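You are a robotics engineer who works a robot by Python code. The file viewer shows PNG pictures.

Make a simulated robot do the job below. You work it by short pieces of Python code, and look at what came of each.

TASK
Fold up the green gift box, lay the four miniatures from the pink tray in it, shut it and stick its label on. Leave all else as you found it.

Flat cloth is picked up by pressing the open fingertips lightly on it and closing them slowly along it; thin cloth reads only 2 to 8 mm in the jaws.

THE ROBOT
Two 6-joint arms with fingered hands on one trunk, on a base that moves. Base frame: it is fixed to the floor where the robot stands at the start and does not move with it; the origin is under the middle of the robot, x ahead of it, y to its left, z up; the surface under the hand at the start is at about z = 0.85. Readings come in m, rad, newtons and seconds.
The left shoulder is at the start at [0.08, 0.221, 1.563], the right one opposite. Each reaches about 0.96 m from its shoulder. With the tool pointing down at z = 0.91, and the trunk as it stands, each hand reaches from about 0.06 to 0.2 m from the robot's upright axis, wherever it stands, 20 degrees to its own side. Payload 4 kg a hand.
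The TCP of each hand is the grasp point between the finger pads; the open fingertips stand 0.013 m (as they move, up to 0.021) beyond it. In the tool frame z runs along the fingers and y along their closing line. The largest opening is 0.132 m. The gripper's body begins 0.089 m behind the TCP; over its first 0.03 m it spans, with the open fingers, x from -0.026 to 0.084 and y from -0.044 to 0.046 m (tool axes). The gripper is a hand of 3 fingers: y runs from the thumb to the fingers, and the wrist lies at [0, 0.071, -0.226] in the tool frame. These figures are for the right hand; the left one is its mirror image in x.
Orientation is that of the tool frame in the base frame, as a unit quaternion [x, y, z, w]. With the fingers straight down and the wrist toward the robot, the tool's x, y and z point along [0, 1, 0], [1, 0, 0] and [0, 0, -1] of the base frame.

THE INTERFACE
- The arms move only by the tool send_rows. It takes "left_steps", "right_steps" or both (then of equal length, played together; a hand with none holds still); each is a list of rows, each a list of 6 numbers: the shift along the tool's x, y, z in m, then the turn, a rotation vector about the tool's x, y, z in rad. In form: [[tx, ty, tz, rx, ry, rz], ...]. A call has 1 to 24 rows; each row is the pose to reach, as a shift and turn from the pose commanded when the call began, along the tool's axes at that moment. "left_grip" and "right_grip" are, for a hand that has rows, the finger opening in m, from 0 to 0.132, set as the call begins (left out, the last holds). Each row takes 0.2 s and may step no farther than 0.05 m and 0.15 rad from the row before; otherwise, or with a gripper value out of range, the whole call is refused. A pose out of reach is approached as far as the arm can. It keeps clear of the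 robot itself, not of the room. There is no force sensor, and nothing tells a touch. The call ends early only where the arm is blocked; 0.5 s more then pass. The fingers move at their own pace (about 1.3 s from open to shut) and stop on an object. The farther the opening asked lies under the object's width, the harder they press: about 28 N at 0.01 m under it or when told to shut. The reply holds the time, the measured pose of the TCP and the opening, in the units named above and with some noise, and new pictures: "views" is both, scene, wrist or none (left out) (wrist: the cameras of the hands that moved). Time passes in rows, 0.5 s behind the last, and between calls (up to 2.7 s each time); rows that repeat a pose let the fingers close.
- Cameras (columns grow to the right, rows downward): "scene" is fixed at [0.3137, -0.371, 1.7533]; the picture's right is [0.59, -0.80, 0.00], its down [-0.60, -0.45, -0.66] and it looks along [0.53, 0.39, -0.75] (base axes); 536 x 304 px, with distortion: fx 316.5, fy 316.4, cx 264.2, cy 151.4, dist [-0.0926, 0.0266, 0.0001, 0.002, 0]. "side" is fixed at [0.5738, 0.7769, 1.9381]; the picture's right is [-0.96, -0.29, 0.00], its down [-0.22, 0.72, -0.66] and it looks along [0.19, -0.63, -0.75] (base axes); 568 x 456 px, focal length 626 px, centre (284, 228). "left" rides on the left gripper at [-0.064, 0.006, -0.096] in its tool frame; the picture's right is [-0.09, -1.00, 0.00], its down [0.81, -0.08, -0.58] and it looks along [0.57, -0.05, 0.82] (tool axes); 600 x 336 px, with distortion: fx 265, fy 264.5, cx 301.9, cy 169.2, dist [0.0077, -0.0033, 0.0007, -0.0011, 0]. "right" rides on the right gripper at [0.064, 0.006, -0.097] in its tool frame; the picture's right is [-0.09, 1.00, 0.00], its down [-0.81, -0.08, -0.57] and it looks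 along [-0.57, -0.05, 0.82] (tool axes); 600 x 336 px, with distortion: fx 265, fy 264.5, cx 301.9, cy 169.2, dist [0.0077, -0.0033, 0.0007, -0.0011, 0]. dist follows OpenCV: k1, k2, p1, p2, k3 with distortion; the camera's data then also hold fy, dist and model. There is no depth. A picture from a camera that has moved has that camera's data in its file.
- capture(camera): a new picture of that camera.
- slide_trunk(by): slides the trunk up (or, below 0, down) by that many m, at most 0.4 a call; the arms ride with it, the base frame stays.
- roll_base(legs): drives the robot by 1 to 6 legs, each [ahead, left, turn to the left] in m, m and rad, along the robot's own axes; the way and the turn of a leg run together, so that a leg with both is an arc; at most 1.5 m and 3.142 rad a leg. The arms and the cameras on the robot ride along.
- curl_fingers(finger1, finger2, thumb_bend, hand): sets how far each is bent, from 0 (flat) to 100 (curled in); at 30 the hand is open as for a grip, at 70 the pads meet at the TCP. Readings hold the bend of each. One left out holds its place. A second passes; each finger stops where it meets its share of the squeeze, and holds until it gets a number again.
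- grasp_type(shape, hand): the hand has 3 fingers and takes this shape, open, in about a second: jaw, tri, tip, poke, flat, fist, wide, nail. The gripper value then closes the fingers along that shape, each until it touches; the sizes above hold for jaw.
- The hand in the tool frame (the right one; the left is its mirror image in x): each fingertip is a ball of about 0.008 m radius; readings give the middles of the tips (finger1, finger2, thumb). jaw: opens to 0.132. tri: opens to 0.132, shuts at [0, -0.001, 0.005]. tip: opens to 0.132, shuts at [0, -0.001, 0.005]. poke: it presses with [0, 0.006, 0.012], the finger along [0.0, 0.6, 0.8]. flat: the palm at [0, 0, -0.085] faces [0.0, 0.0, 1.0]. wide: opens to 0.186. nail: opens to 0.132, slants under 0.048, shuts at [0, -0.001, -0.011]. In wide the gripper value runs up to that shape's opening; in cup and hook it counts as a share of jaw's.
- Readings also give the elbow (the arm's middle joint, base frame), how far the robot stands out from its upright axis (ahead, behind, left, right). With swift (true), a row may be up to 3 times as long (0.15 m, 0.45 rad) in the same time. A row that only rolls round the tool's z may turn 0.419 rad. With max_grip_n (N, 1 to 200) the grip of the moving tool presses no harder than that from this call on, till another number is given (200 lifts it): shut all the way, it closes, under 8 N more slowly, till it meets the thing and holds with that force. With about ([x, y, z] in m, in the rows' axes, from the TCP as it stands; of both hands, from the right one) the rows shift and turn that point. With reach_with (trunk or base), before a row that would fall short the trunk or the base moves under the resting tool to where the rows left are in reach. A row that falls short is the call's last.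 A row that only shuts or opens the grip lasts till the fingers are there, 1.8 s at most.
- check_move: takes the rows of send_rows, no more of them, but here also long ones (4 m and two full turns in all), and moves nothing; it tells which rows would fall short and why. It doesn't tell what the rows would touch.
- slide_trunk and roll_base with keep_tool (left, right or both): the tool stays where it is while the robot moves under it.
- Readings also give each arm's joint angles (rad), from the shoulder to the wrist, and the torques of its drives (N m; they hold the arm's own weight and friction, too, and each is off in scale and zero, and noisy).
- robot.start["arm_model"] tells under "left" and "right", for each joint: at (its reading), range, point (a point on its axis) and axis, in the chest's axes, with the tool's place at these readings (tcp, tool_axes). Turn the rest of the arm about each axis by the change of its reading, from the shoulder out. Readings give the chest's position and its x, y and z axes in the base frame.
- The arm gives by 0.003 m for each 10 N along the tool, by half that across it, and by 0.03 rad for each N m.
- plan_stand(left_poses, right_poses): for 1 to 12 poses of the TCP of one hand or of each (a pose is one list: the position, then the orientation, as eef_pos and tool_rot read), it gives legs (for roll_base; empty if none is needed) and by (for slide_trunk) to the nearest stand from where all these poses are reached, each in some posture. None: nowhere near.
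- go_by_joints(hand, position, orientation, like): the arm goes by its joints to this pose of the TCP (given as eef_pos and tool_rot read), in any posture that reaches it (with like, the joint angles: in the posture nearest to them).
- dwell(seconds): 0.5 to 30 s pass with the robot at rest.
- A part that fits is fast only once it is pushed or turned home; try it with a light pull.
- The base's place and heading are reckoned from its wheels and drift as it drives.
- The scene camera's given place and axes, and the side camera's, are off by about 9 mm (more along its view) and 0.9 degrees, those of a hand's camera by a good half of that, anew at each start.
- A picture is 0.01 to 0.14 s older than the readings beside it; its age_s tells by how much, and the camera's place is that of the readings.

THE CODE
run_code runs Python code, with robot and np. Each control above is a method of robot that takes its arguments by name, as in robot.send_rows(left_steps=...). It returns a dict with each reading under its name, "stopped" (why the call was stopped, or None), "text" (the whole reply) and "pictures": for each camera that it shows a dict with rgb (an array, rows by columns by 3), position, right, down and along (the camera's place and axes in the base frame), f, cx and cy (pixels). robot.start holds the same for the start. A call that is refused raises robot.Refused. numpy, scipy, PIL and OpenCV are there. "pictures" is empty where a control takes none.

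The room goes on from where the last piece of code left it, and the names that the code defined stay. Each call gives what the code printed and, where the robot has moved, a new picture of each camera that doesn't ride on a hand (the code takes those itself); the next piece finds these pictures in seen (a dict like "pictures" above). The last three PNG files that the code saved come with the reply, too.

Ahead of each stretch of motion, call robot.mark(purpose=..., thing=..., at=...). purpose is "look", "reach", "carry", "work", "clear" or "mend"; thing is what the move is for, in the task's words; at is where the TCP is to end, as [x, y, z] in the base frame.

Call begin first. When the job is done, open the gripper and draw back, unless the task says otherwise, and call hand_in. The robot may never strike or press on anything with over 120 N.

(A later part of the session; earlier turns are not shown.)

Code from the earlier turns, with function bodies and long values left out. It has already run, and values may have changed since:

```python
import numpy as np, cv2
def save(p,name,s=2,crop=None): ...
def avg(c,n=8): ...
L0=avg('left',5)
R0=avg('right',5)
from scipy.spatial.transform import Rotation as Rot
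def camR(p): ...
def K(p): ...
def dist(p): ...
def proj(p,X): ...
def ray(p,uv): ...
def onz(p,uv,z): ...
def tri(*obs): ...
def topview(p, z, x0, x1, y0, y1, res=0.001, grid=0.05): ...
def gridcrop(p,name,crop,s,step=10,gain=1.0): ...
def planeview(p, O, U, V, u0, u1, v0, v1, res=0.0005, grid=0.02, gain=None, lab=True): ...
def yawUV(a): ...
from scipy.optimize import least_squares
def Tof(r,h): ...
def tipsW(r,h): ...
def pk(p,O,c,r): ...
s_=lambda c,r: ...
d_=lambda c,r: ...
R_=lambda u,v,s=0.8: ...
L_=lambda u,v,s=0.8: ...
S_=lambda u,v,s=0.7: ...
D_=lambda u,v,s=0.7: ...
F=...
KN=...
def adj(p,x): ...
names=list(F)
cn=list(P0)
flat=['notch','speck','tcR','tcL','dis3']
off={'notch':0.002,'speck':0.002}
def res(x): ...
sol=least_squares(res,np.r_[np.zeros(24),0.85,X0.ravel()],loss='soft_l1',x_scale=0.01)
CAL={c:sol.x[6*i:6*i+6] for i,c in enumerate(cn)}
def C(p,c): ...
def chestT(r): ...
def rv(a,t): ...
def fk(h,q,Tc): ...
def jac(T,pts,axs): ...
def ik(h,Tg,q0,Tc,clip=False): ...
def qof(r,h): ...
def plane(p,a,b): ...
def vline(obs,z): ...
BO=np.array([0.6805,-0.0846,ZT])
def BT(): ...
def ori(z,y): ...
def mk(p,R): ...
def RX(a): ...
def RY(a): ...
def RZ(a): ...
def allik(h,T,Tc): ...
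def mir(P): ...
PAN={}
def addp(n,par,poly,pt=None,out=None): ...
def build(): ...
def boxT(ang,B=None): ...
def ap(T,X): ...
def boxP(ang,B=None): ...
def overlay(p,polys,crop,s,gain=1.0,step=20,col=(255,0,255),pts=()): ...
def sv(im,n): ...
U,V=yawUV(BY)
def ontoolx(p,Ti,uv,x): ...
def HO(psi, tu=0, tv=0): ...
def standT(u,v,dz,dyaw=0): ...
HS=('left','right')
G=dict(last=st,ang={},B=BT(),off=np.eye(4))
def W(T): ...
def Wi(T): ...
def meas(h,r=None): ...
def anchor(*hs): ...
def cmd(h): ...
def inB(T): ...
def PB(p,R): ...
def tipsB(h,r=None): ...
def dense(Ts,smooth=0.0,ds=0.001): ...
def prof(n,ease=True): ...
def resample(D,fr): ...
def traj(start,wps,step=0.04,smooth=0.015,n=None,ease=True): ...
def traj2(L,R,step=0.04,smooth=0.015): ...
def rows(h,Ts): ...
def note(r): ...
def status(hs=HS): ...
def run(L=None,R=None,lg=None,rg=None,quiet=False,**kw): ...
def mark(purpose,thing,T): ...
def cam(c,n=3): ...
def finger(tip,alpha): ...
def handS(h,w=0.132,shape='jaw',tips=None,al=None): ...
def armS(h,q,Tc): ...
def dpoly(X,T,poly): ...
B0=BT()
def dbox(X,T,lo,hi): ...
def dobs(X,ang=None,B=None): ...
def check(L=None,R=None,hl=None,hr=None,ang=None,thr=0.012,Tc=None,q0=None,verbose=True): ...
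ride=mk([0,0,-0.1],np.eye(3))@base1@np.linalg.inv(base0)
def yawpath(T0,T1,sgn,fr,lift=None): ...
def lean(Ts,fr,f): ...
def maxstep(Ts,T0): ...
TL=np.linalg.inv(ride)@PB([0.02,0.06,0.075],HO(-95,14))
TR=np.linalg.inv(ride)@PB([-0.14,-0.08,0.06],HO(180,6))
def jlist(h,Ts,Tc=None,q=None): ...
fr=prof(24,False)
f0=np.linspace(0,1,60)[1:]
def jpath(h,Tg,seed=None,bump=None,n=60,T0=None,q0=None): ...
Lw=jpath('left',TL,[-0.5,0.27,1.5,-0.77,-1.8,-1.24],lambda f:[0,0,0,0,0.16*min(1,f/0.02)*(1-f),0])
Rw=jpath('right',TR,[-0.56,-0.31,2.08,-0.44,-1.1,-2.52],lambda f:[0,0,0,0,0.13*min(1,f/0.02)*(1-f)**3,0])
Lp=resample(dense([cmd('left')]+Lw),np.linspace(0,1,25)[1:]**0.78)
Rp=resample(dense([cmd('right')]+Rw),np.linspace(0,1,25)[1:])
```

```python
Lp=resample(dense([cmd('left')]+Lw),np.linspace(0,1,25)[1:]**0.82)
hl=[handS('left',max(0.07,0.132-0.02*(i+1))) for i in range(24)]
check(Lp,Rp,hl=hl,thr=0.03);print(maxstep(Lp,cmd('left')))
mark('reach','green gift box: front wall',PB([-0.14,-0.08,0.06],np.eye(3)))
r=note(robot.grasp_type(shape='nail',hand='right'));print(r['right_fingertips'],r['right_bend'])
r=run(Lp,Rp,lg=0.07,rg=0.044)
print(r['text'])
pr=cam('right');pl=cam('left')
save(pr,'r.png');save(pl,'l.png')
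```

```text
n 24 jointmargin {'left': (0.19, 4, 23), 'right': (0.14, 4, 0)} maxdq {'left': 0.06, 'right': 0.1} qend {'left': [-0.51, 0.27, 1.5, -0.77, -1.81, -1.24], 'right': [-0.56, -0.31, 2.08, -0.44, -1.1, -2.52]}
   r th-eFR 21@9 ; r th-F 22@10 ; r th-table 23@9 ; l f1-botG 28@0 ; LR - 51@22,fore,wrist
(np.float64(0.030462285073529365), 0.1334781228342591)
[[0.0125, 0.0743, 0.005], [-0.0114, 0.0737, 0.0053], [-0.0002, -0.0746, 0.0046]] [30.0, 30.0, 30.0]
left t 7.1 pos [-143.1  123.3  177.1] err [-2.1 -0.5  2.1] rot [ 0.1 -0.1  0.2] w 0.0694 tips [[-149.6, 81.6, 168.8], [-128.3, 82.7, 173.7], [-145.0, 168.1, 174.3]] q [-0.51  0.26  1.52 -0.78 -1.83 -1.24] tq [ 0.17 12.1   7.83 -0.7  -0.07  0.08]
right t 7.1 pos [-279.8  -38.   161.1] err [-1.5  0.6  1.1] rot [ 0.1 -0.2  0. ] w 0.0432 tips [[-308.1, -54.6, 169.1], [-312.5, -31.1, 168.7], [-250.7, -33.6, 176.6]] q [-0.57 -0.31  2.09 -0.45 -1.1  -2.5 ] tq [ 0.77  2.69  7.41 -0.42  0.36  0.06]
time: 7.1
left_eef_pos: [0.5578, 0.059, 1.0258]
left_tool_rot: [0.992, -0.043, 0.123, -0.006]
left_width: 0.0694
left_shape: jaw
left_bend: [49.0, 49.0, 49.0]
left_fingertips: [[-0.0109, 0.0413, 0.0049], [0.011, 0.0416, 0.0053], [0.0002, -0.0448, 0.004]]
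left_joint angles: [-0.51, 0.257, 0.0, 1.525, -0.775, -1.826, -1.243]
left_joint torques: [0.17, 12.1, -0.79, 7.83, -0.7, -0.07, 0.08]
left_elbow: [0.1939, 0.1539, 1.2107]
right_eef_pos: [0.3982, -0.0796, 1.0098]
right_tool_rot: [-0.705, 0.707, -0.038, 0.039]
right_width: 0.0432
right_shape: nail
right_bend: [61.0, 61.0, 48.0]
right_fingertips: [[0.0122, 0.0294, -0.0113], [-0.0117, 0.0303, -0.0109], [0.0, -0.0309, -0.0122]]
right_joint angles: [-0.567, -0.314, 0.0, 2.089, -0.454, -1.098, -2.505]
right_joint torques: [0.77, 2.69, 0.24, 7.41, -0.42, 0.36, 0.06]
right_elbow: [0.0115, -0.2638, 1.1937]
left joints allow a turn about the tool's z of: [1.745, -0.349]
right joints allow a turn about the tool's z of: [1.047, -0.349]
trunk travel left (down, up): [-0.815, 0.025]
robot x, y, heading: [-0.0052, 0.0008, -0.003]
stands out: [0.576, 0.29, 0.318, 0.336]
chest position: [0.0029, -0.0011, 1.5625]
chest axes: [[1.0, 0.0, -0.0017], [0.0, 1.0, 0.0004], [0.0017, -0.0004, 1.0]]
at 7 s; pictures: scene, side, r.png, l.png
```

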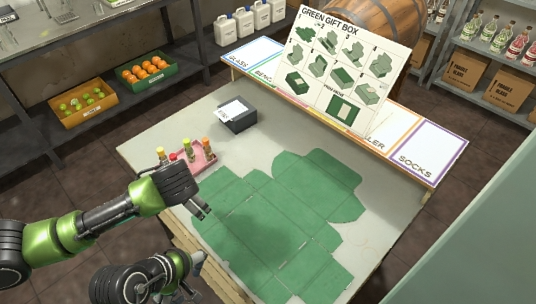

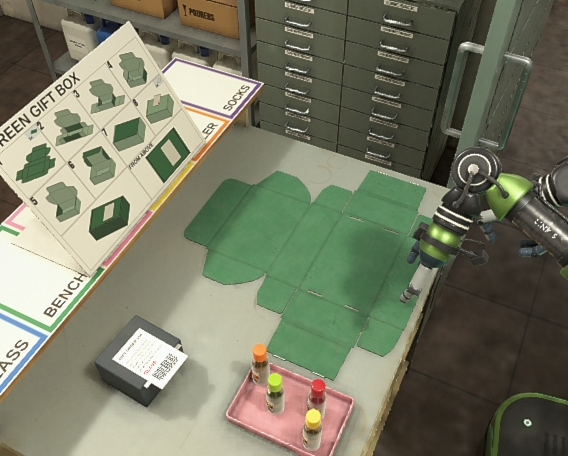

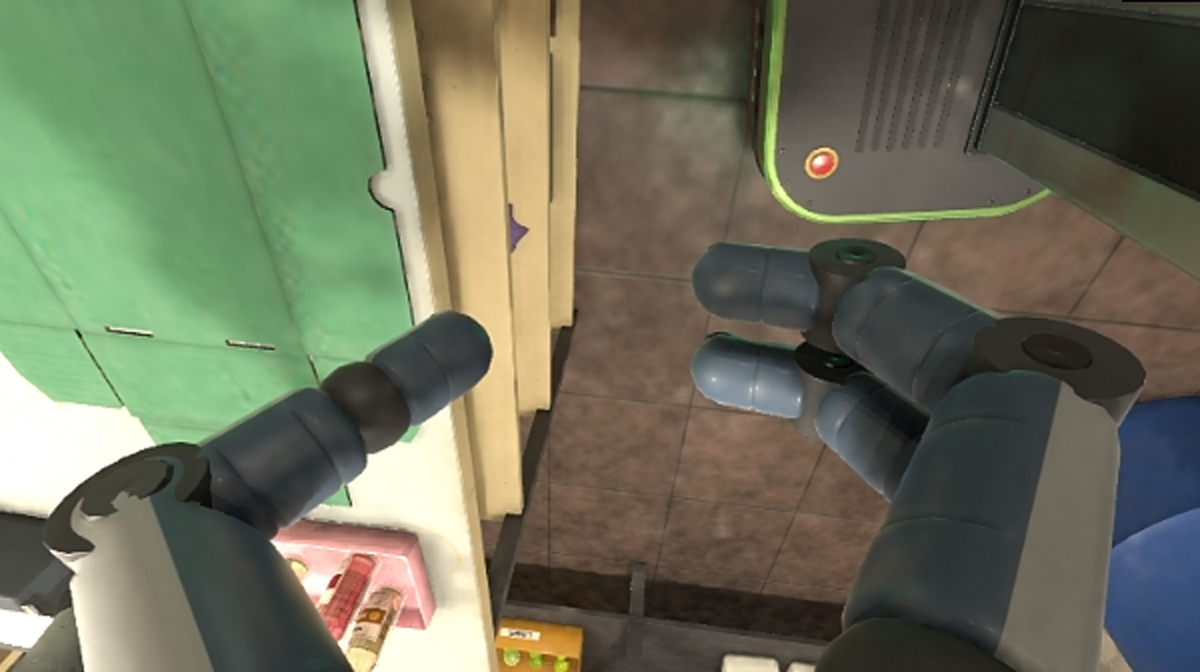

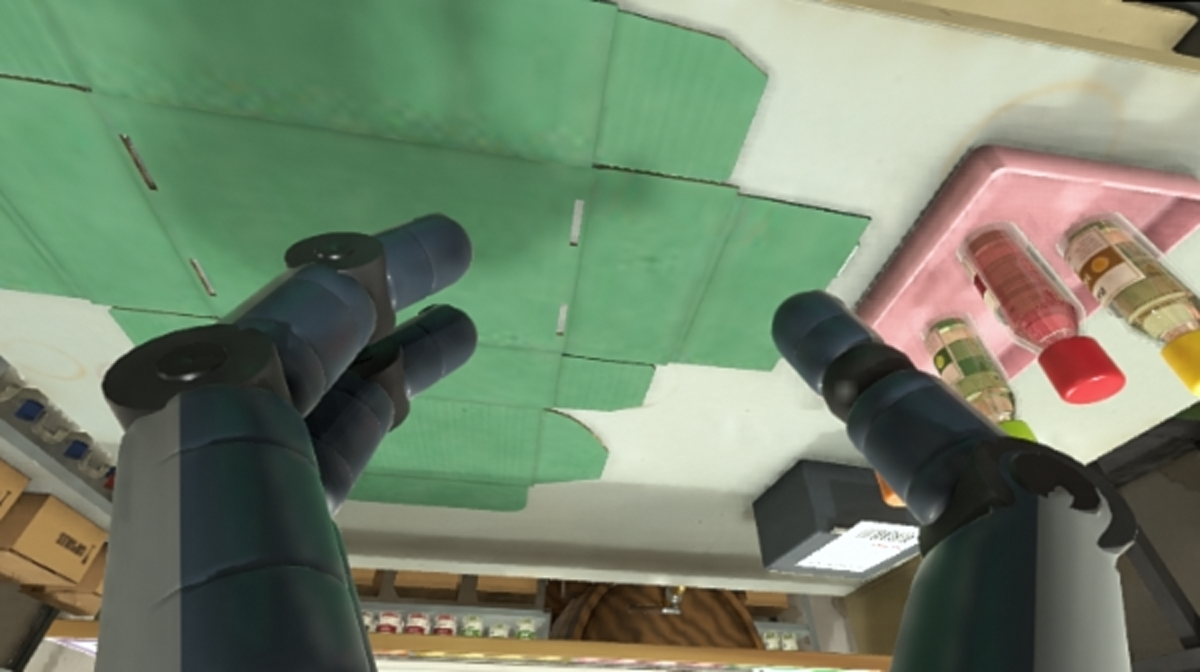

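```python
R1,L1=pr,pl;S1=cam('scene',8);D1=cam('side',8);r1=G['last']
def toolview(p,h,x,r=None,y0=-0.08,y1=0.08,z0=-0.07,z1=0.03,res=0.00015,gain=(0,1.8)):
    T=meas(h,r);return planeview(p,ap(T,[x,0,0]),-T[:3,2],T[:3,1],-z1,-z0,y0,y1,res,0.01,gain)
sv(np.vstack([toolview(R1,'right',0.012),toolview(R1,'right',0.0)]),'a.png')
sv(gridcrop(R1,None,(330,105,470,225),9,10,1.8),'b.png')
sv(np.hstack([gridcrop(S1,None,(135,175,255,304),6,10,1.2),gridcrop(R1,None,(200,135,320,264),6,10)]),'c.png')
```

```text
at 7 s; pictures: a.png, b.png, c.png
```

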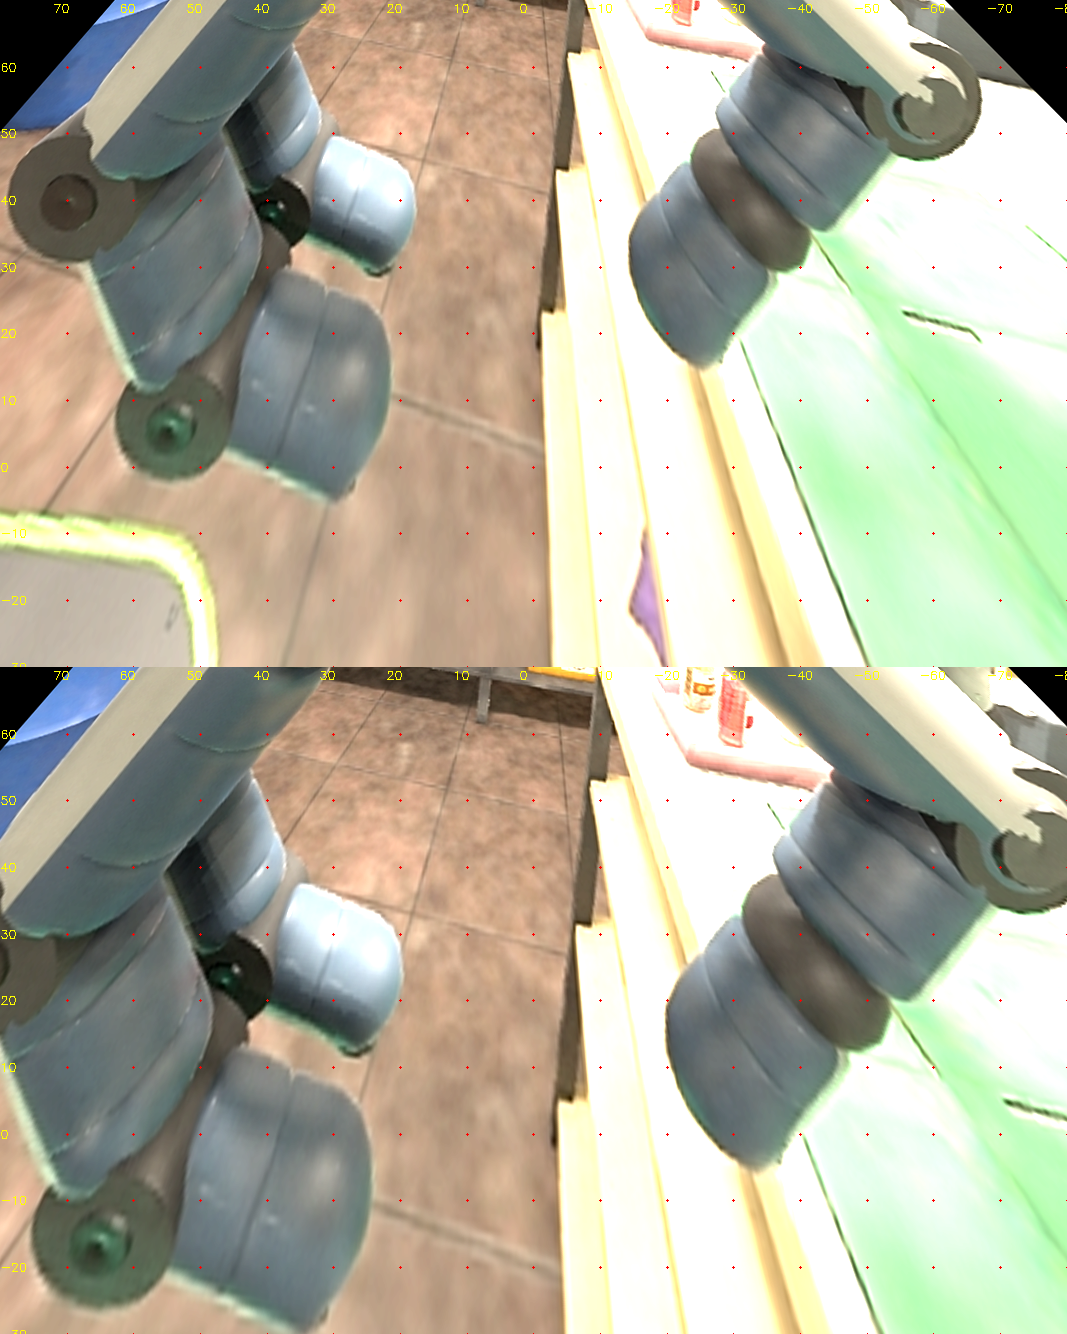

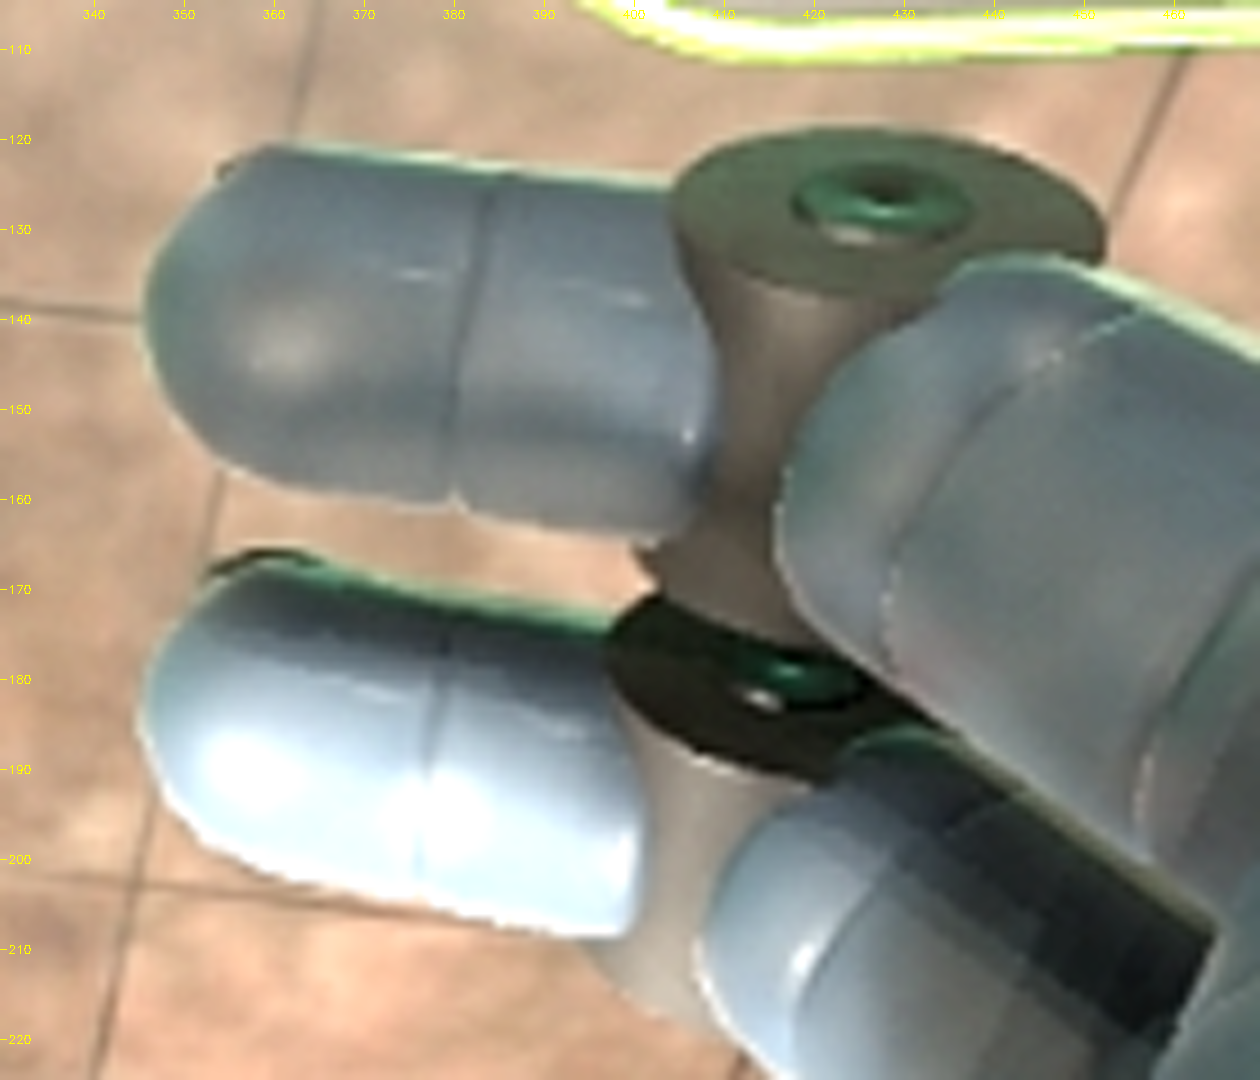

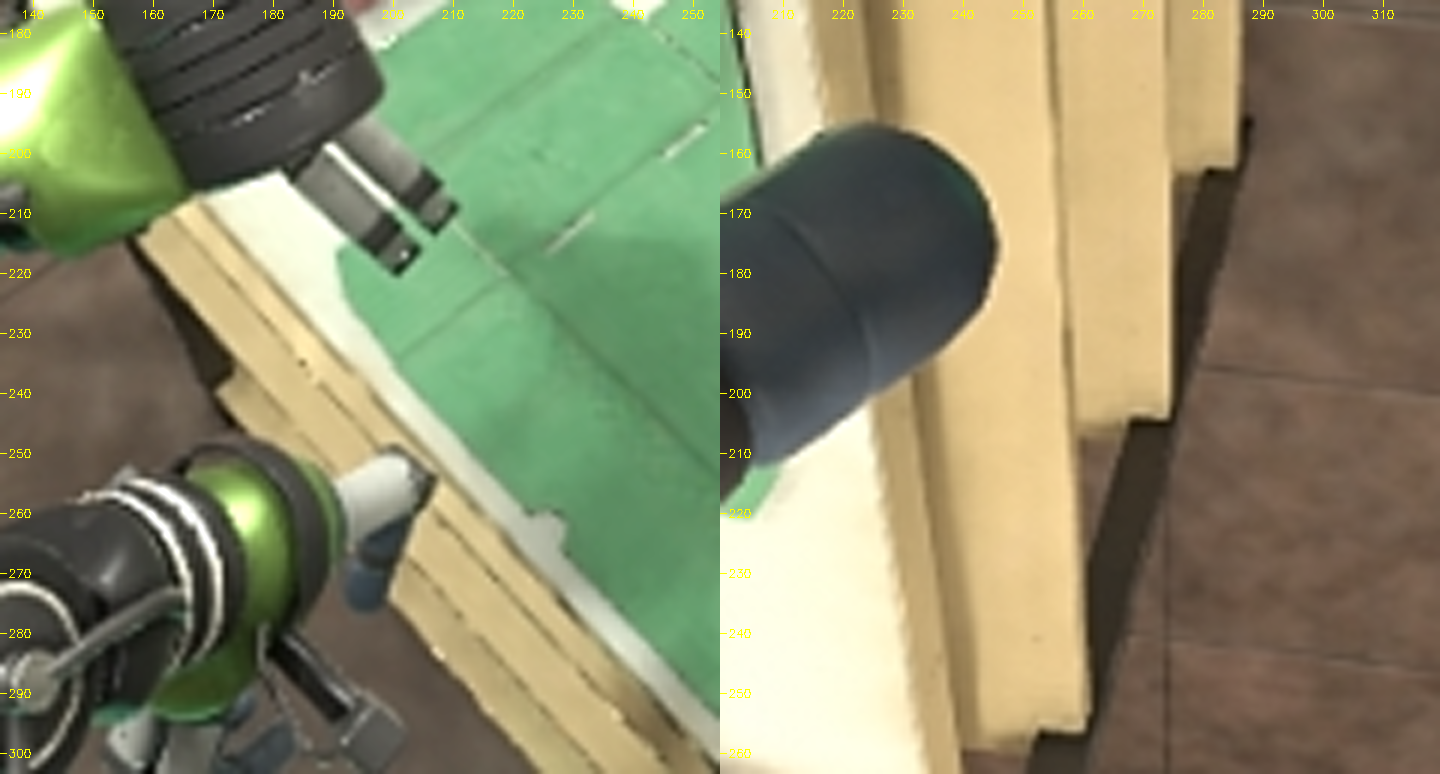

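```python
mark('reach','green gift box: front wall',PB([-0.14,-0.08,0.06],np.eye(3)))
r=note(robot.roll_base(legs=[[0.147,0.005,-0.15]]));print(r['stopped'],r['robot x, y, heading'])
r=note(robot.slide_trunk(by=-0.1));print(r['stopped'],r['chest position'])
anchor();status()
r2=G['last'];R2,L2,S2,D2=cam('right'),cam('left'),cam('scene',6),cam('side',6)
def ov(p,crop=None,s=2,ang=None,gain=1.0,extra=(),r=None,names=None):
    r=r or G['last'];crop=crop or (0,0,p['rgb'].shape[1],p['rgb'].shape[0])
    P=boxP(G['ang'] if ang is None else ang,G['B'])
    pts=[x for h in HS for x in ap(meas(h,r),r[h+'_fingertips'])]+list(extra)
    return overlay(p,[v for k,v in P.items() if names is None or k in names],crop,s,gain,pts=pts)
sv(ov(R2,s=2.4),'r.png');sv(ov(L2,s=2.4),'l.png');sv(np.hstack([ov(D2,(250,170,470,390),4),ov(S2,(150,84,370,304),4)]),'a.png')
```

```text
None [0.1432, -0.0053, -0.144]
None [0.1461, -0.0064, 1.4622]
left t 11.2 pos [15.4 56.7 78.7] err [0. 0. 0.] rot [0. 0. 0.] w 0.0694 tips [[2.7, 16.5, 70.3], [23.9, 14.3, 75.3], [20.1, 101.3, 75.9]] q [-0.51  0.26  1.53 -0.78 -1.83 -1.24] tq [ 0.56 12.53  7.35 -0.59  0.08  0.14]
right t 11.2 pos [-145.   -83.1   62.2] err [0. 0. 0.] rot [0. 0. 0.] w 0.0432 tips [[-175.5, -95.2, 70.2], [-176.3, -71.3, 69.8], [-115.7, -83.2, 77.7]] q [-0.57 -0.32  2.09 -0.45 -1.1  -2.5 ] tq [-0.09  3.65  6.69 -0.43  0.49  0.01]
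at 11 s; pictures: scene, side, r.png, l.png, a.png
```

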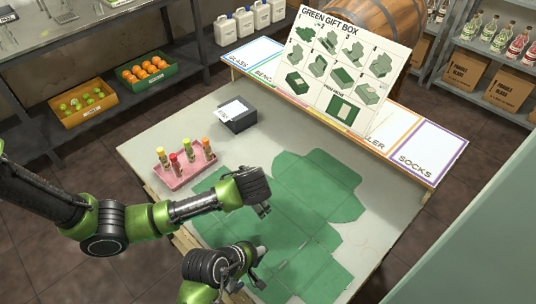

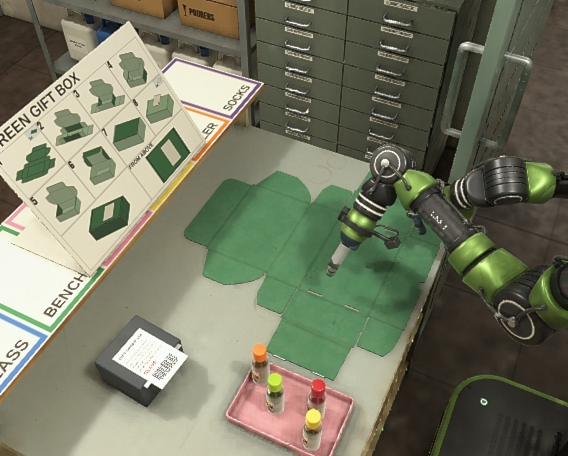

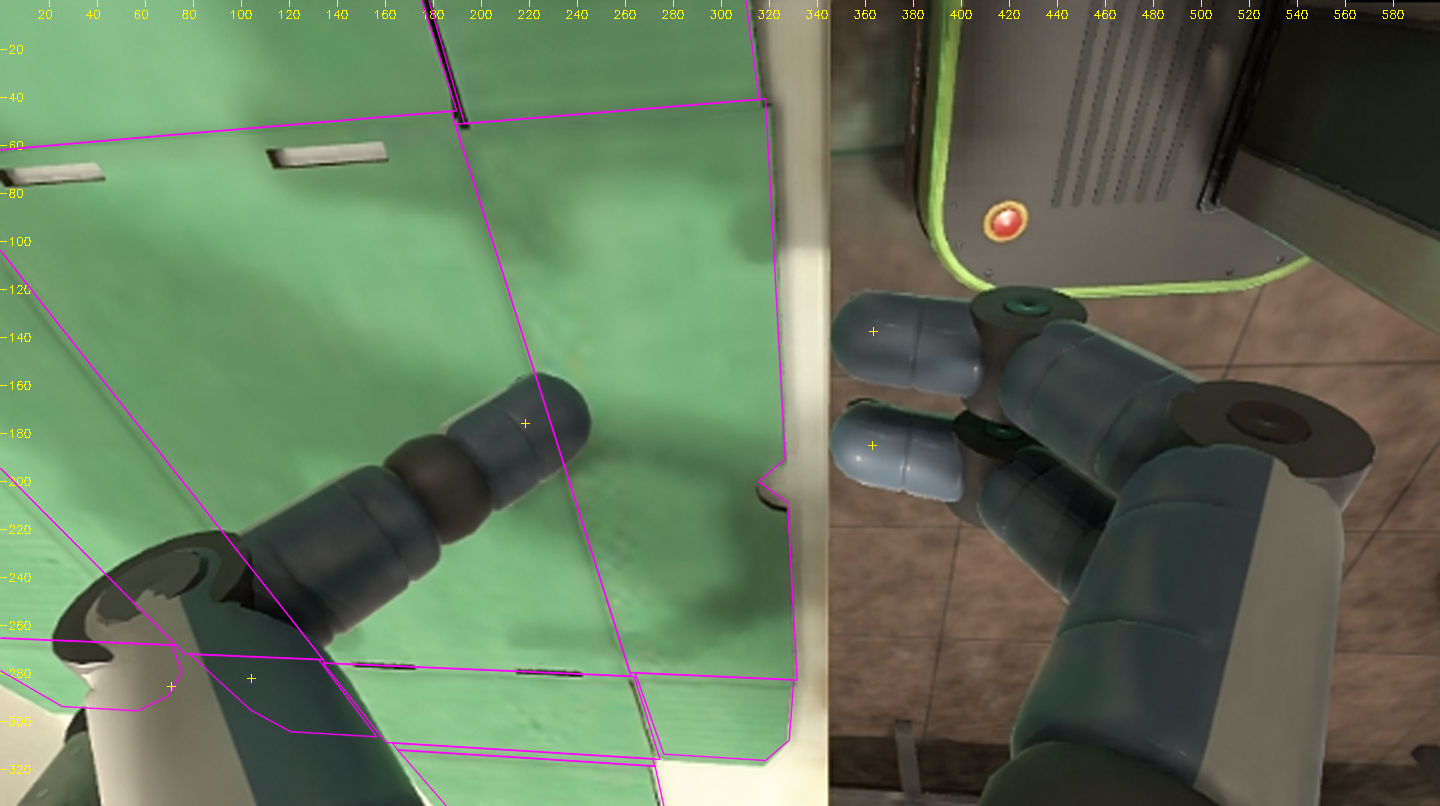

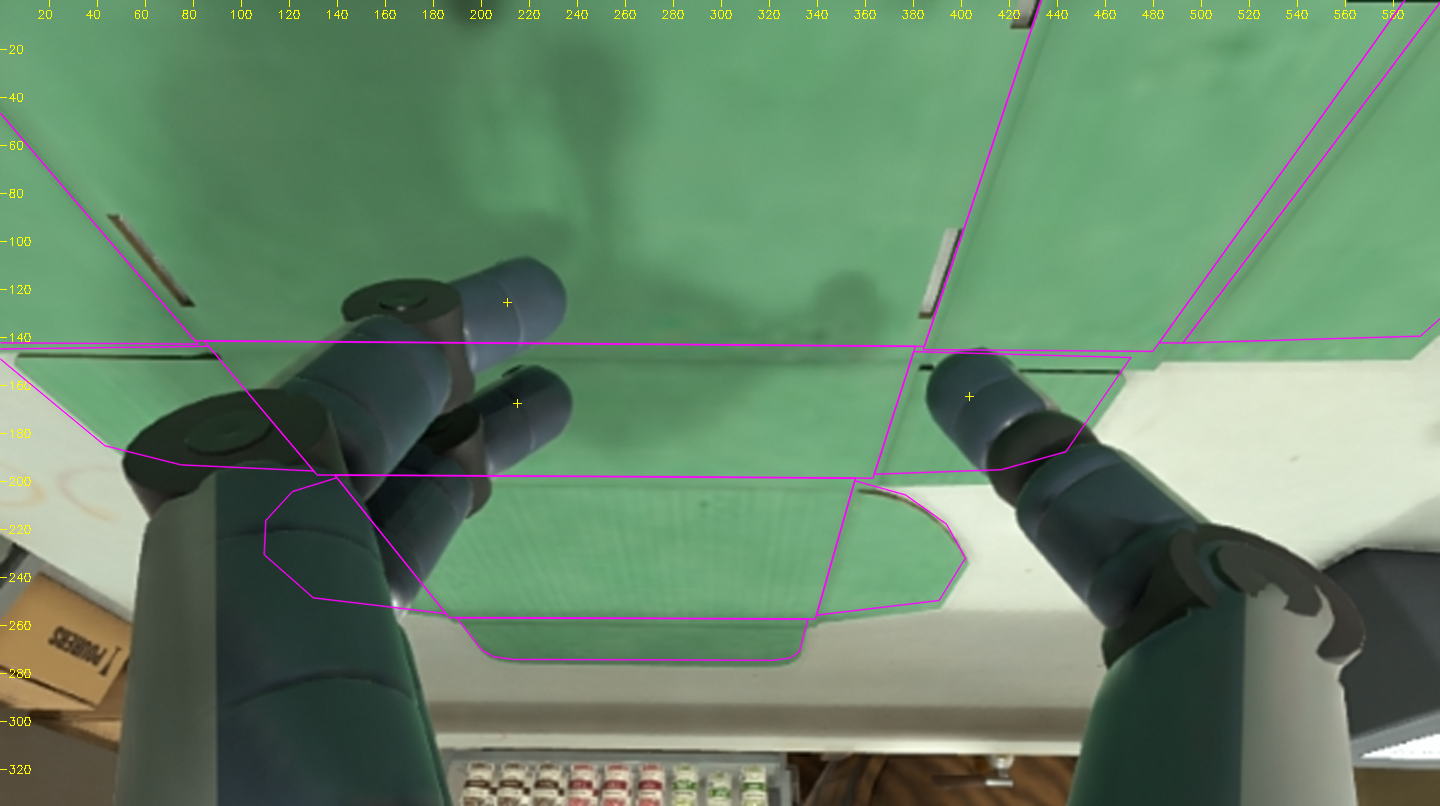

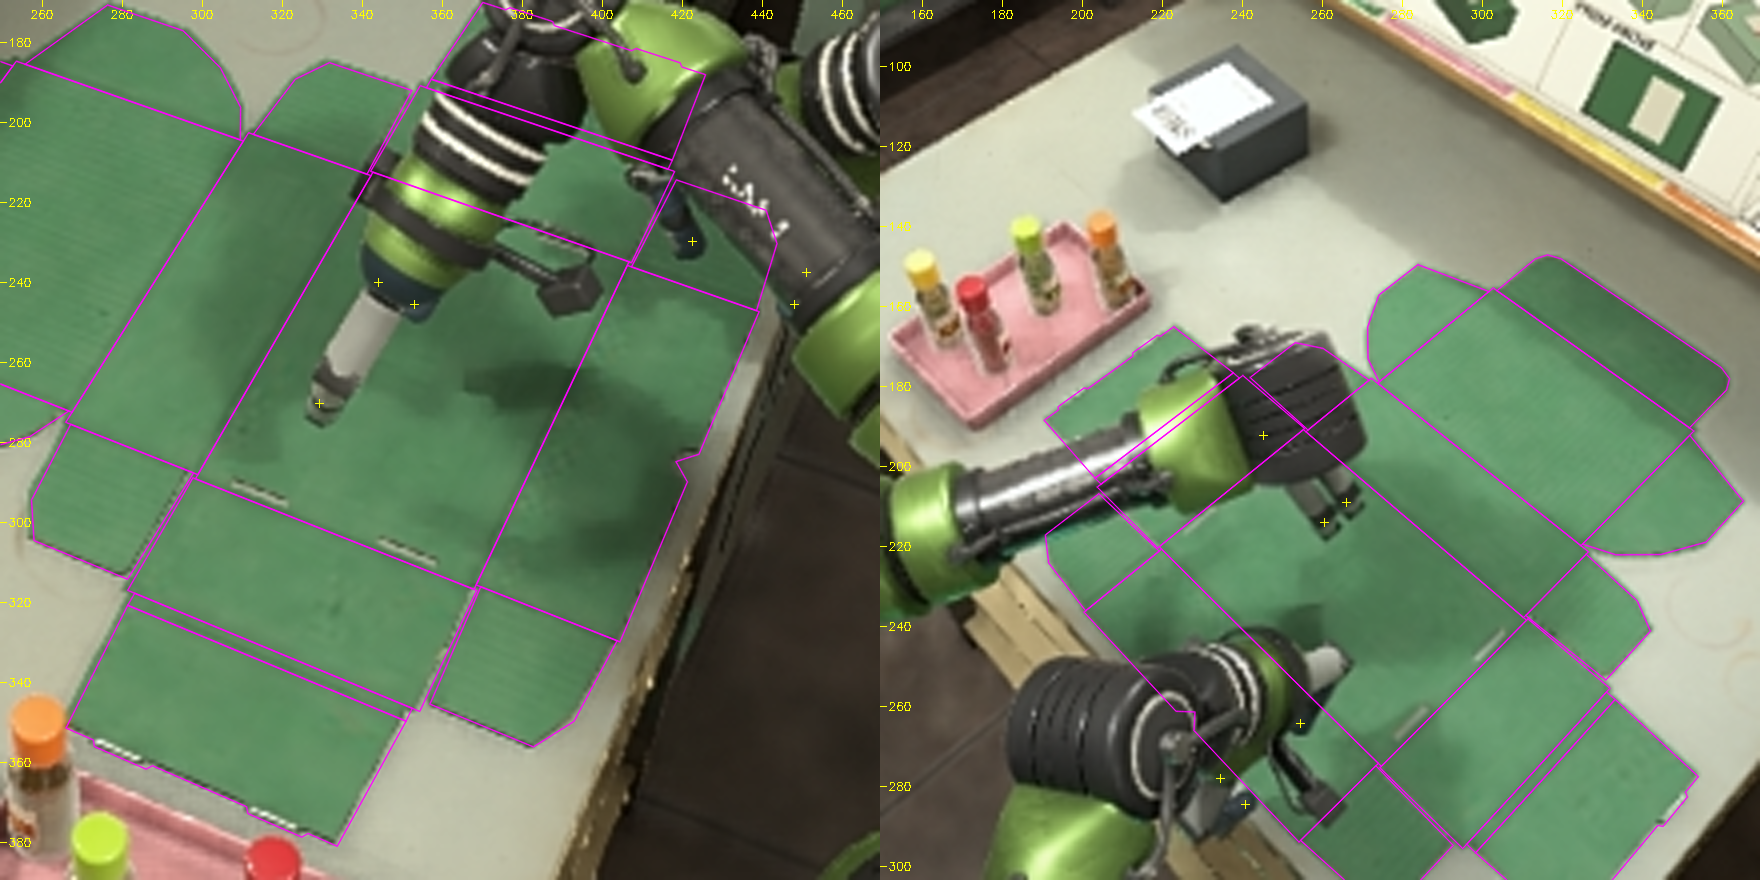

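```python
def green(im):
    f=im.astype(np.float32);return np.clip(((f[...,1]-(f[...,0]+f[...,2])/2)/(f[...,1]+8)-0.1)/0.15,0,1)
def raw(p,c,off=None): # undo CAL
    q=dict(p);x=CAL[c];R=Rot.from_rotvec(-x[3:]).as_matrix()@camR(p);q['right'],q['down'],q['along']=R;q['position']=p['position']-x[:3]@R;return q
res_=0.00025
def tmpl(c,h=0.012):
    n=int(2*h/res_);im=np.zeros((n,n),np.uint8)
    polys=[q['poly'] for q in PAN.values()]
    f=lambda P:(np.c_[(c[1]+h-P[:,1]),(c[0]+h-P[:,0])]/res_*16).round().astype(np.int32)
    for P in polys: cv2.fillPoly(im,[f(P)],255,cv2.LINE_AA,4)
    for a in(1,-1):
        for b in(1,-1): cv2.fillPoly(im,[f(np.array([[.025*a,.114*b],[.057*a,.114*b],[.057*a,.1185*b],[.025*a,.1185*b]]))],0,cv2.LINE_AA,4)
    return cv2.GaussianBlur(im.astype(np.float32)/255,(0,0),2)
FE=[]
for s in(1,-1):
    FE+=[(-0.072,0.2845*s),(0.072,0.2845*s),(-0.137,0.194*s),(0.137,0.194*s),(-0.081,0.196*s),(0.081,0.196*s),(0.159,0.118*s),(0.281,0.18*s),(0.376,0.102*s),(0.306,0.109*s),(-0.057,0.116*s),(0.057,0.116*s),(-0.025,0.116*s),(0.025,0.116*s)]
FE+=[(-0.151,0.0)]
VIEWS=[('scene',raw(S1,'scene'),0),('side',raw(D1,'side'),0),('side',raw(D2,'side'),0),('scene',raw(S2,'scene'),0),('left',L0,0),('right',R0,0),('left',raw(L1,'left'),0),('right',raw(R1,'right'),0),('left',raw(L2,'left'),1),('right',raw(R2,'right'),1)]
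obs=[]
for vi,(c,p,o) in enumerate(VIEWS):
    pc=adj(p,CAL[c]);k=0
    for fi,f in enumerate(FE):
        X=ap(B0,[f[0],f[1],0.002]);uv=proj(pc,X);H_,W_=p['rgb'].shape[:2]
        if not(12<uv[0]<W_-12 and 8<uv[1]<H_-8): continue
        h=0.020;im=green(planeview(pc,X,U,V,-h,h,-h,h,res_,0));t=tmpl(f)
        m=cv2.matchTemplate(im,t,cv2.TM_CCOEFF_NORMED);_,mx,_,loc=cv2.minMaxLoc(m)
        d=(np.array(loc)-(h-0.012)/res_)*res_
        if mx>(0.88 if abs(f[0])>0.06 else 0.7) and np.abs(d).max()<0.0075:
            obs.append((vi,fi,proj(pc,X-d[0]*V-d[1]*U)));k+=1
    print(c,k,end='; ')
tipobs=[('right',raw(R1,'right'),r1,0,(364,140.5)),('right',raw(R1,'right'),r1,1,(362,185.5)),('right',raw(R1,'right'),r1,2,(224.5,176.5)),
 ('left',raw(L2,'left'),r2,0,(215.5,126)),('left',raw(L2,'left'),r2,1,(220.5,168.5)),('left',raw(L2,'left'),r2,2,(406,164.5))]
def offT(x): return mk([x[0],x[1],0],np.eye(3))@mk(BO,RZ(np.degrees(x[2])))@mk(-BO,np.eye(3))
def mvcam(p,O):
    q=dict(p);q['position']=ap(O,p['position'])
    for k in('right','down','along'):q[k]=O[:3,:3]@p[k]
    return q
nf=len(FE)
def res2(x):
    cal={c:x[6*i:6*i+6] for i,c in enumerate(cn)};O=offT(x[25:28]);Fp=x[28:28+3*nf].reshape(-1,3);X=x[28+3*nf:28+3*nf+3*len(names)].reshape(-1,3);dv=x[28+3*nf+3*len(names):].reshape(-1,6)
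    P=[adj(adj(p,cal[c]),dv[i]*(c in HS)) for i,(c,p,o) in enumerate(VIEWS)];P=[mvcam(p,O) if v[2] else p for p,v in zip(P,VIEWS)];o=[]
    for vi,fi,uv in obs: o+=list((proj(P[vi],Fp[fi])-uv)/(0.8 if VIEWS[vi][0] in HS else 0.4))
    for fi,f in enumerate(FE):
        e=Fp[fi]-ap(B0,[f[0],f[1],0]);o+=[e[0]/0.01,e[1]/0.01,(Fp[fi,2]-x[24]-0.002)/(0.0003 if abs(f[1])<0.12 and abs(f[0])<0.06 else 0.0015)]
    Q={'scene':P[0],'side':P[1],'left':P[4],'right':P[5]}
    for n,Xi in zip(names,X):
        for c,uv,s in F[n]: o+=list((proj(Q[c],Xi)-uv)/s)
        if n in flat: o.append((Xi[2]-x[24]-off.get(n,0))/0.001)
    for Xi,(c,uv,s) in KN: o+=list((proj(Q[c],Xi)-uv)/s)
    for c,p,r,i,uv in tipobs: o+=list((proj(adj(p,cal[c]),tipsW(r,c)[i])-uv)/2.5)
    for i,c in enumerate(cn):
        k=1 if i<2 else 0.55
        o+=list(x[6*i:6*i+3]/(k*np.array([.005,.005,.008])))+list(x[6*i+3:6*i+6]/(k*0.009))
    o+=[(x[24]-0.85)/0.005]+list(x[25:28]/[0.004,0.004,0.006])+list((dv/np.array([4e-4]*3+[0.0015]*3)).ravel())
    return np.array(o)
x0=np.r_[sol.x[:25],0,0,0,np.array([ap(B0,[*f,0.002]) for f in FE]).ravel(),sol.x[25:],np.zeros(6*len(VIEWS))]
s2=least_squares(res2,x0,loss='soft_l1',x_scale=0.01,max_nfev=15)
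print(s2.cost,len(s2.fun),s2.x[24:28]);print(s2.x[:24].reshape(4,6))
Fp=ap(np.linalg.inv(B0),s2.x[28:28+3*nf].reshape(-1,3))
for fi,f in enumerate(FE): print(f,np.round((Fp[fi]-[*f,0])*1000,1),sum(o[1]==fi for o in obs))
for c,p,r,i,uv in tipobs: print(c,proj(adj(p,s2.x[6*cn.index(c):6*cn.index(c)+6]),tipsW(r,c)[i])-uv)
```

```text
scene 25; side 27; side 22; scene 20; left 1; right 2; left 18; right 7; left 5; right 6; 32.922979498855916 586 [ 0.8492 -0.0002  0.0001  0.0004]
[[-0.0022  0.0025  0.0162  0.0027  0.0083 -0.0051]
 [ 0.0027 -0.0049  0.0089  0.0051  0.0054 -0.0012]
 [-0.004   0.0001 -0.0025 -0.0045  0.0092  0.0012]
 [ 0.0033  0.0025 -0.0068 -0.0039 -0.0041 -0.0034]]
(-0.072, 0.2845) [ 3.1 -0.1  2.4] 6
(0.072, 0.2845) [ 2.9 -1.7  3. ] 5
(-0.137, 0.194) [2.3 2.  2.8] 5
(0.137, 0.194) [ 3.8 -0.8  2.5] 4
(-0.081, 0.196) [3.  1.3 3. ] 4
(0.081, 0.196) [3.4 0.  2.6] 5
(0.159, 0.118) [2.6 2.5 2. ] 4
(0.281, 0.18) [ 2.2 -1.9  2.3] 5
(0.376, 0.102) [ 2.6 -2.6  2.2] 5
(0.306, 0.109) [ 4.  -1.2  2.1] 5
(-0.057, 0.116) [3.  0.9 2.5] 6
(0.057, 0.116) [3.2 0.2 2.5] 6
(-0.025, 0.116) [1.4 0.8 2.5] 6
(0.025, 0.116) [4.2 0.2 2.5] 5
(-0.072, -0.2845) [-0.7  1.4  2.6] 2
(0.072, -0.2845) [1.  0.3 2.5] 3
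(-0.137, -0.194) [0.  0.  2.5] 0
(0.137, -0.194) [ 1.7 -1.2  2.7] 4
(-0.081, -0.196) [0.2 0.4 2.6] 3
(0.081, -0.196) [ 1.  -1.1  2.7] 6
(0.159, -0.118) [ 0.8 -4.8  2.2] 4
(0.281, -0.18) [-0.2 -2.1  3. ] 4
(0.376, -0.102) [ 1.7 -1.7  2.7] 5
(0.306, -0.109) [ 2.9 -2.7  2.3] 5
(-0.057, -0.116) [0.6 0.1 2.5] 6
(0.057, -0.116) [ 1.3 -0.8  2.5] 5
(-0.025, -0.116) [-0.6 -0.5  2.5] 5
(0.025, -0.116) [ 3.5 -0.8  2.4] 6
(-0.151, 0.0) [3.8 1.2 2.7] 4
right [ 1.5969 -0.5324]
right [3.1048 0.7785]
right [-1.3048  1.2643]
left [0.2889 0.912 ]
left [-0.7241 -0.4585]
left [-1.3129  0.8349]
at 11 s; pictures: none, as the robot has not moved
```

```python
old=dict(CAL)
R2r,L2r=raw(R2,'right'),raw(L2,'left')
CAL={c:s2.x[6*i:6*i+6] for i,c in enumerate(cn)}
ZT=0.8492;BO=BO+0.0018*U;BO[2]=ZT;BY=np.radians(-9.08);U,V=yawUV(BY);G['B']=BT();B0[2,3]=ZT
def tipPose(h,R,p,idx,tips=None):
    t=np.array(G['last'][h+'_fingertips'] if tips is None else tips)[idx].reshape(-1,3).mean(0)
    return PB(np.array(p)-R@t,R)
Rl=HO(-92,6,-1.5);tl=np.array(G['last']['left_fingertips'])@Rl.T;print(tl)
TL=PB([0.02,0.06,0.010-tl[:,2].min()-0.003],Rl)
RR=HO(180,6);TR=tipPose('right',RR,[-0.165,-0.08,0.0085],[0,1])
def up(T,d): T=T.copy();T[2,3]+=d;return T
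Lp=traj(cmd('left'),[up(TL,0.012)],n=4)+[up(TL,0.005),up(TL,0.002),TL]
Rp=traj(cmd('right'),[up(TR,0.010)],n=4)+[up(TR,0.004),up(TR,0.001),TR]
check(Lp,Rp)
mark('reach','green gift box: front wall',TR)
r=run(Lp,Rp)
print(r['right_fingertips'],r['left_fingertips'])
p=cam('right');sv(ov(p,(200,60,480,260),5),'r.png')
```

```text
[[-0.0118 -0.041  -0.0051]
 [ 0.01   -0.0421 -0.0032]
 [ 0.0022  0.0447 -0.005 ]]
n 7 jointmargin {'left': (0.19, 4, 0), 'right': (0.5, 5, 0)} maxdq {'left': 0.09, 'right': 0.06} qend {'left': [-0.45, 0.37, 1.2, -0.66, -1.74, -1.18], 'right': [-0.55, -0.27, 1.88, -0.48, -0.95, -2.44]}
   l f1-base -3@6 ; l th-base -3@6 ; l f2-base -1@6 ; l f1-table -1@6 ; l th-table -1@6 ; r f2-table 0@6 ; r f1-table 1@6 ; l f2-table 1@6 ; r f1-F 3@6 ; r f2-F 3@6 ; r th-F 6@6 ; r th-table 8@6 ; l th-SL 9@6 ; LR - 53@0,fore,wrist
left t 12.9 pos [18.3 59.9 18.5] err [-1.7 -0.1  6.4] rot [0.1 0.1 0.1] w 0.0683 tips [[5.5, 17.7, 13.5], [28.4, 17.9, 15.2], [20.4, 104.6, 13.6]] q [-0.46  0.35  1.24 -0.67 -1.77 -1.19] tq [1.06 7.54 2.11 0.59 0.45 0.11]
right t 12.9 pos [-135.   -78.3    1.6] err [-0.9  1.4  1. ] rot [-0.  -0.2  0.1] w 0.0433 tips [[-165.4, -90.6, 9.7], [-166.3, -66.7, 9.2], [-105.6, -78.2, 17.1]] q [-0.56 -0.28  1.89 -0.49 -0.95 -2.43] tq [ 1.61  4.02  6.01 -0.39  0.43 -0.11]
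[[0.0122, 0.0294, -0.0113], [-0.0117, 0.0303, -0.0109], [0.0, -0.0309, -0.0122]] [[-0.0119, 0.0425, 0.0046], [0.011, 0.0416, 0.0053], [0.0002, -0.0448, 0.004]]
at 13 s; pictures: scene, side, r.png
```

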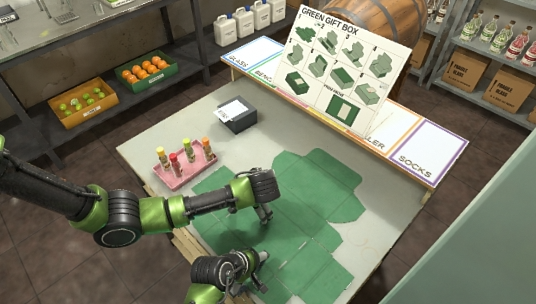

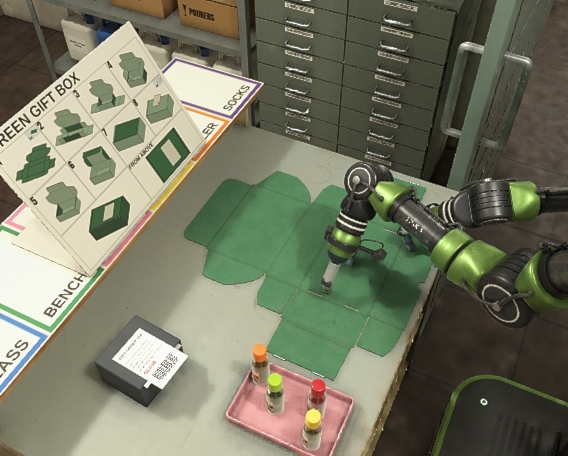

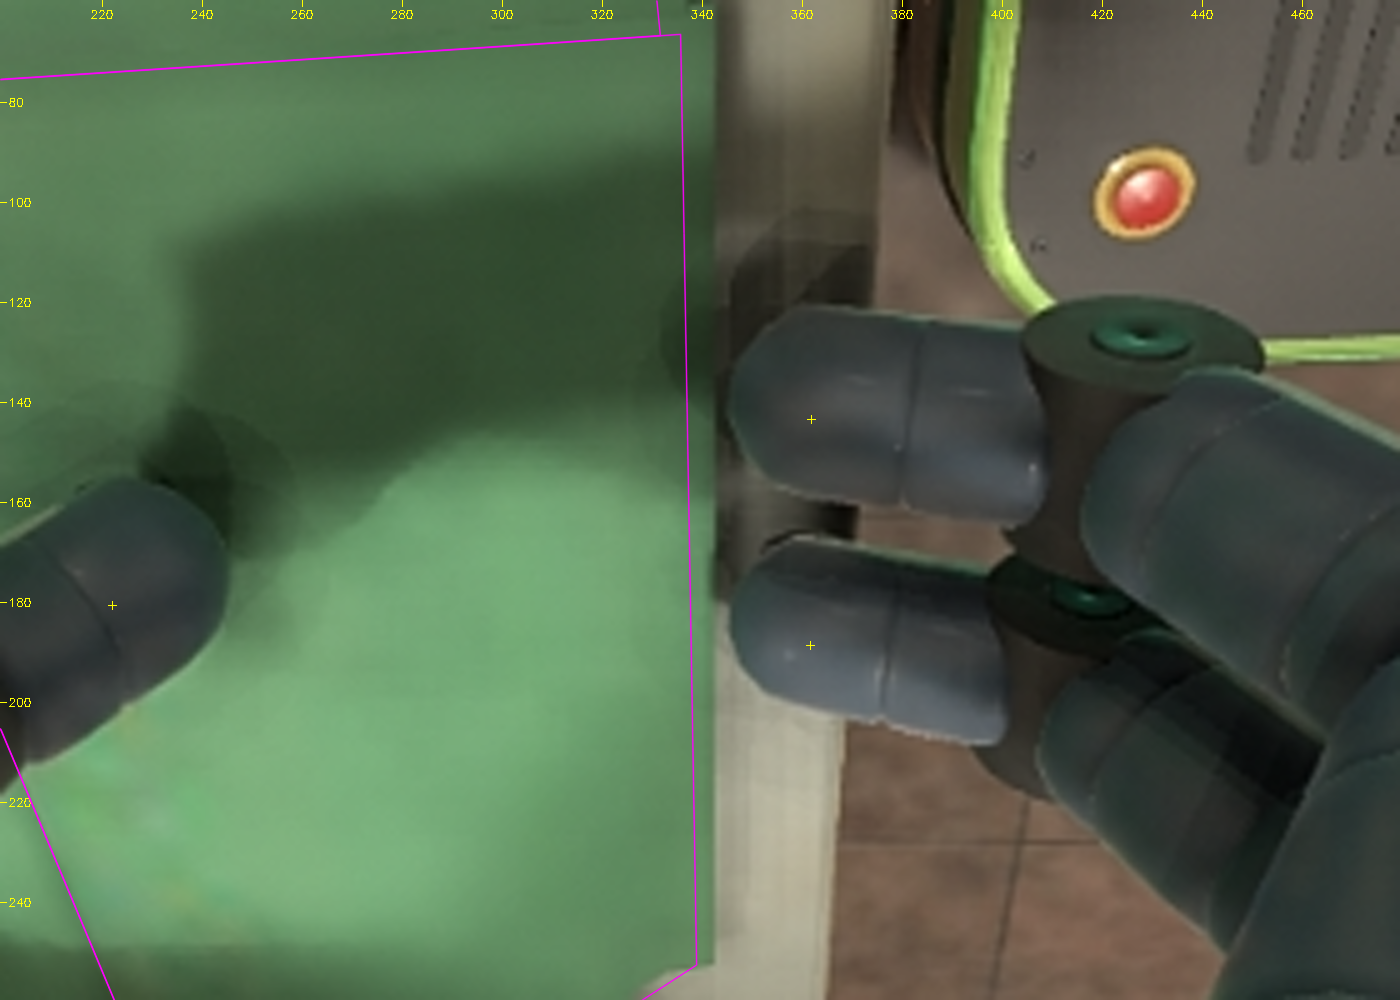

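```python
def dB(T,d): T=T.copy();T[:3,3]+=G['B'][:3,:3]@np.array(d,float);return T
mark('reach','green gift box: front wall',dB(cmd('right'),[0,0,-0.002]))
r=run(R=[dB(cmd('right'),[0,0,-0.002])])
print(r['right_fingertips'])
p=cam('right');sv(ov(p,(200,60,480,260),5,gain=1.5),'r.png')
```

```text
right t 13.3 pos [-134.4  -79.5    0.1] err [-0.3  0.2  1.5] rot [ 0.1 -0.   0.2] w 0.0434 tips [[-164.8, -91.8, 8.2], [-165.7, -67.9, 7.8], [-105.0, -79.5, 15.5]] q [-0.56 -0.28  1.89 -0.49 -0.95 -2.43] tq [ 1.26  3.16  4.72 -0.31  0.41 -0.16]
[[0.0122, 0.0294, -0.0113], [-0.0117, 0.0303, -0.0109], [0.0, -0.0309, -0.0122]]
at 13 s; pictures: scene, side, r.png
```

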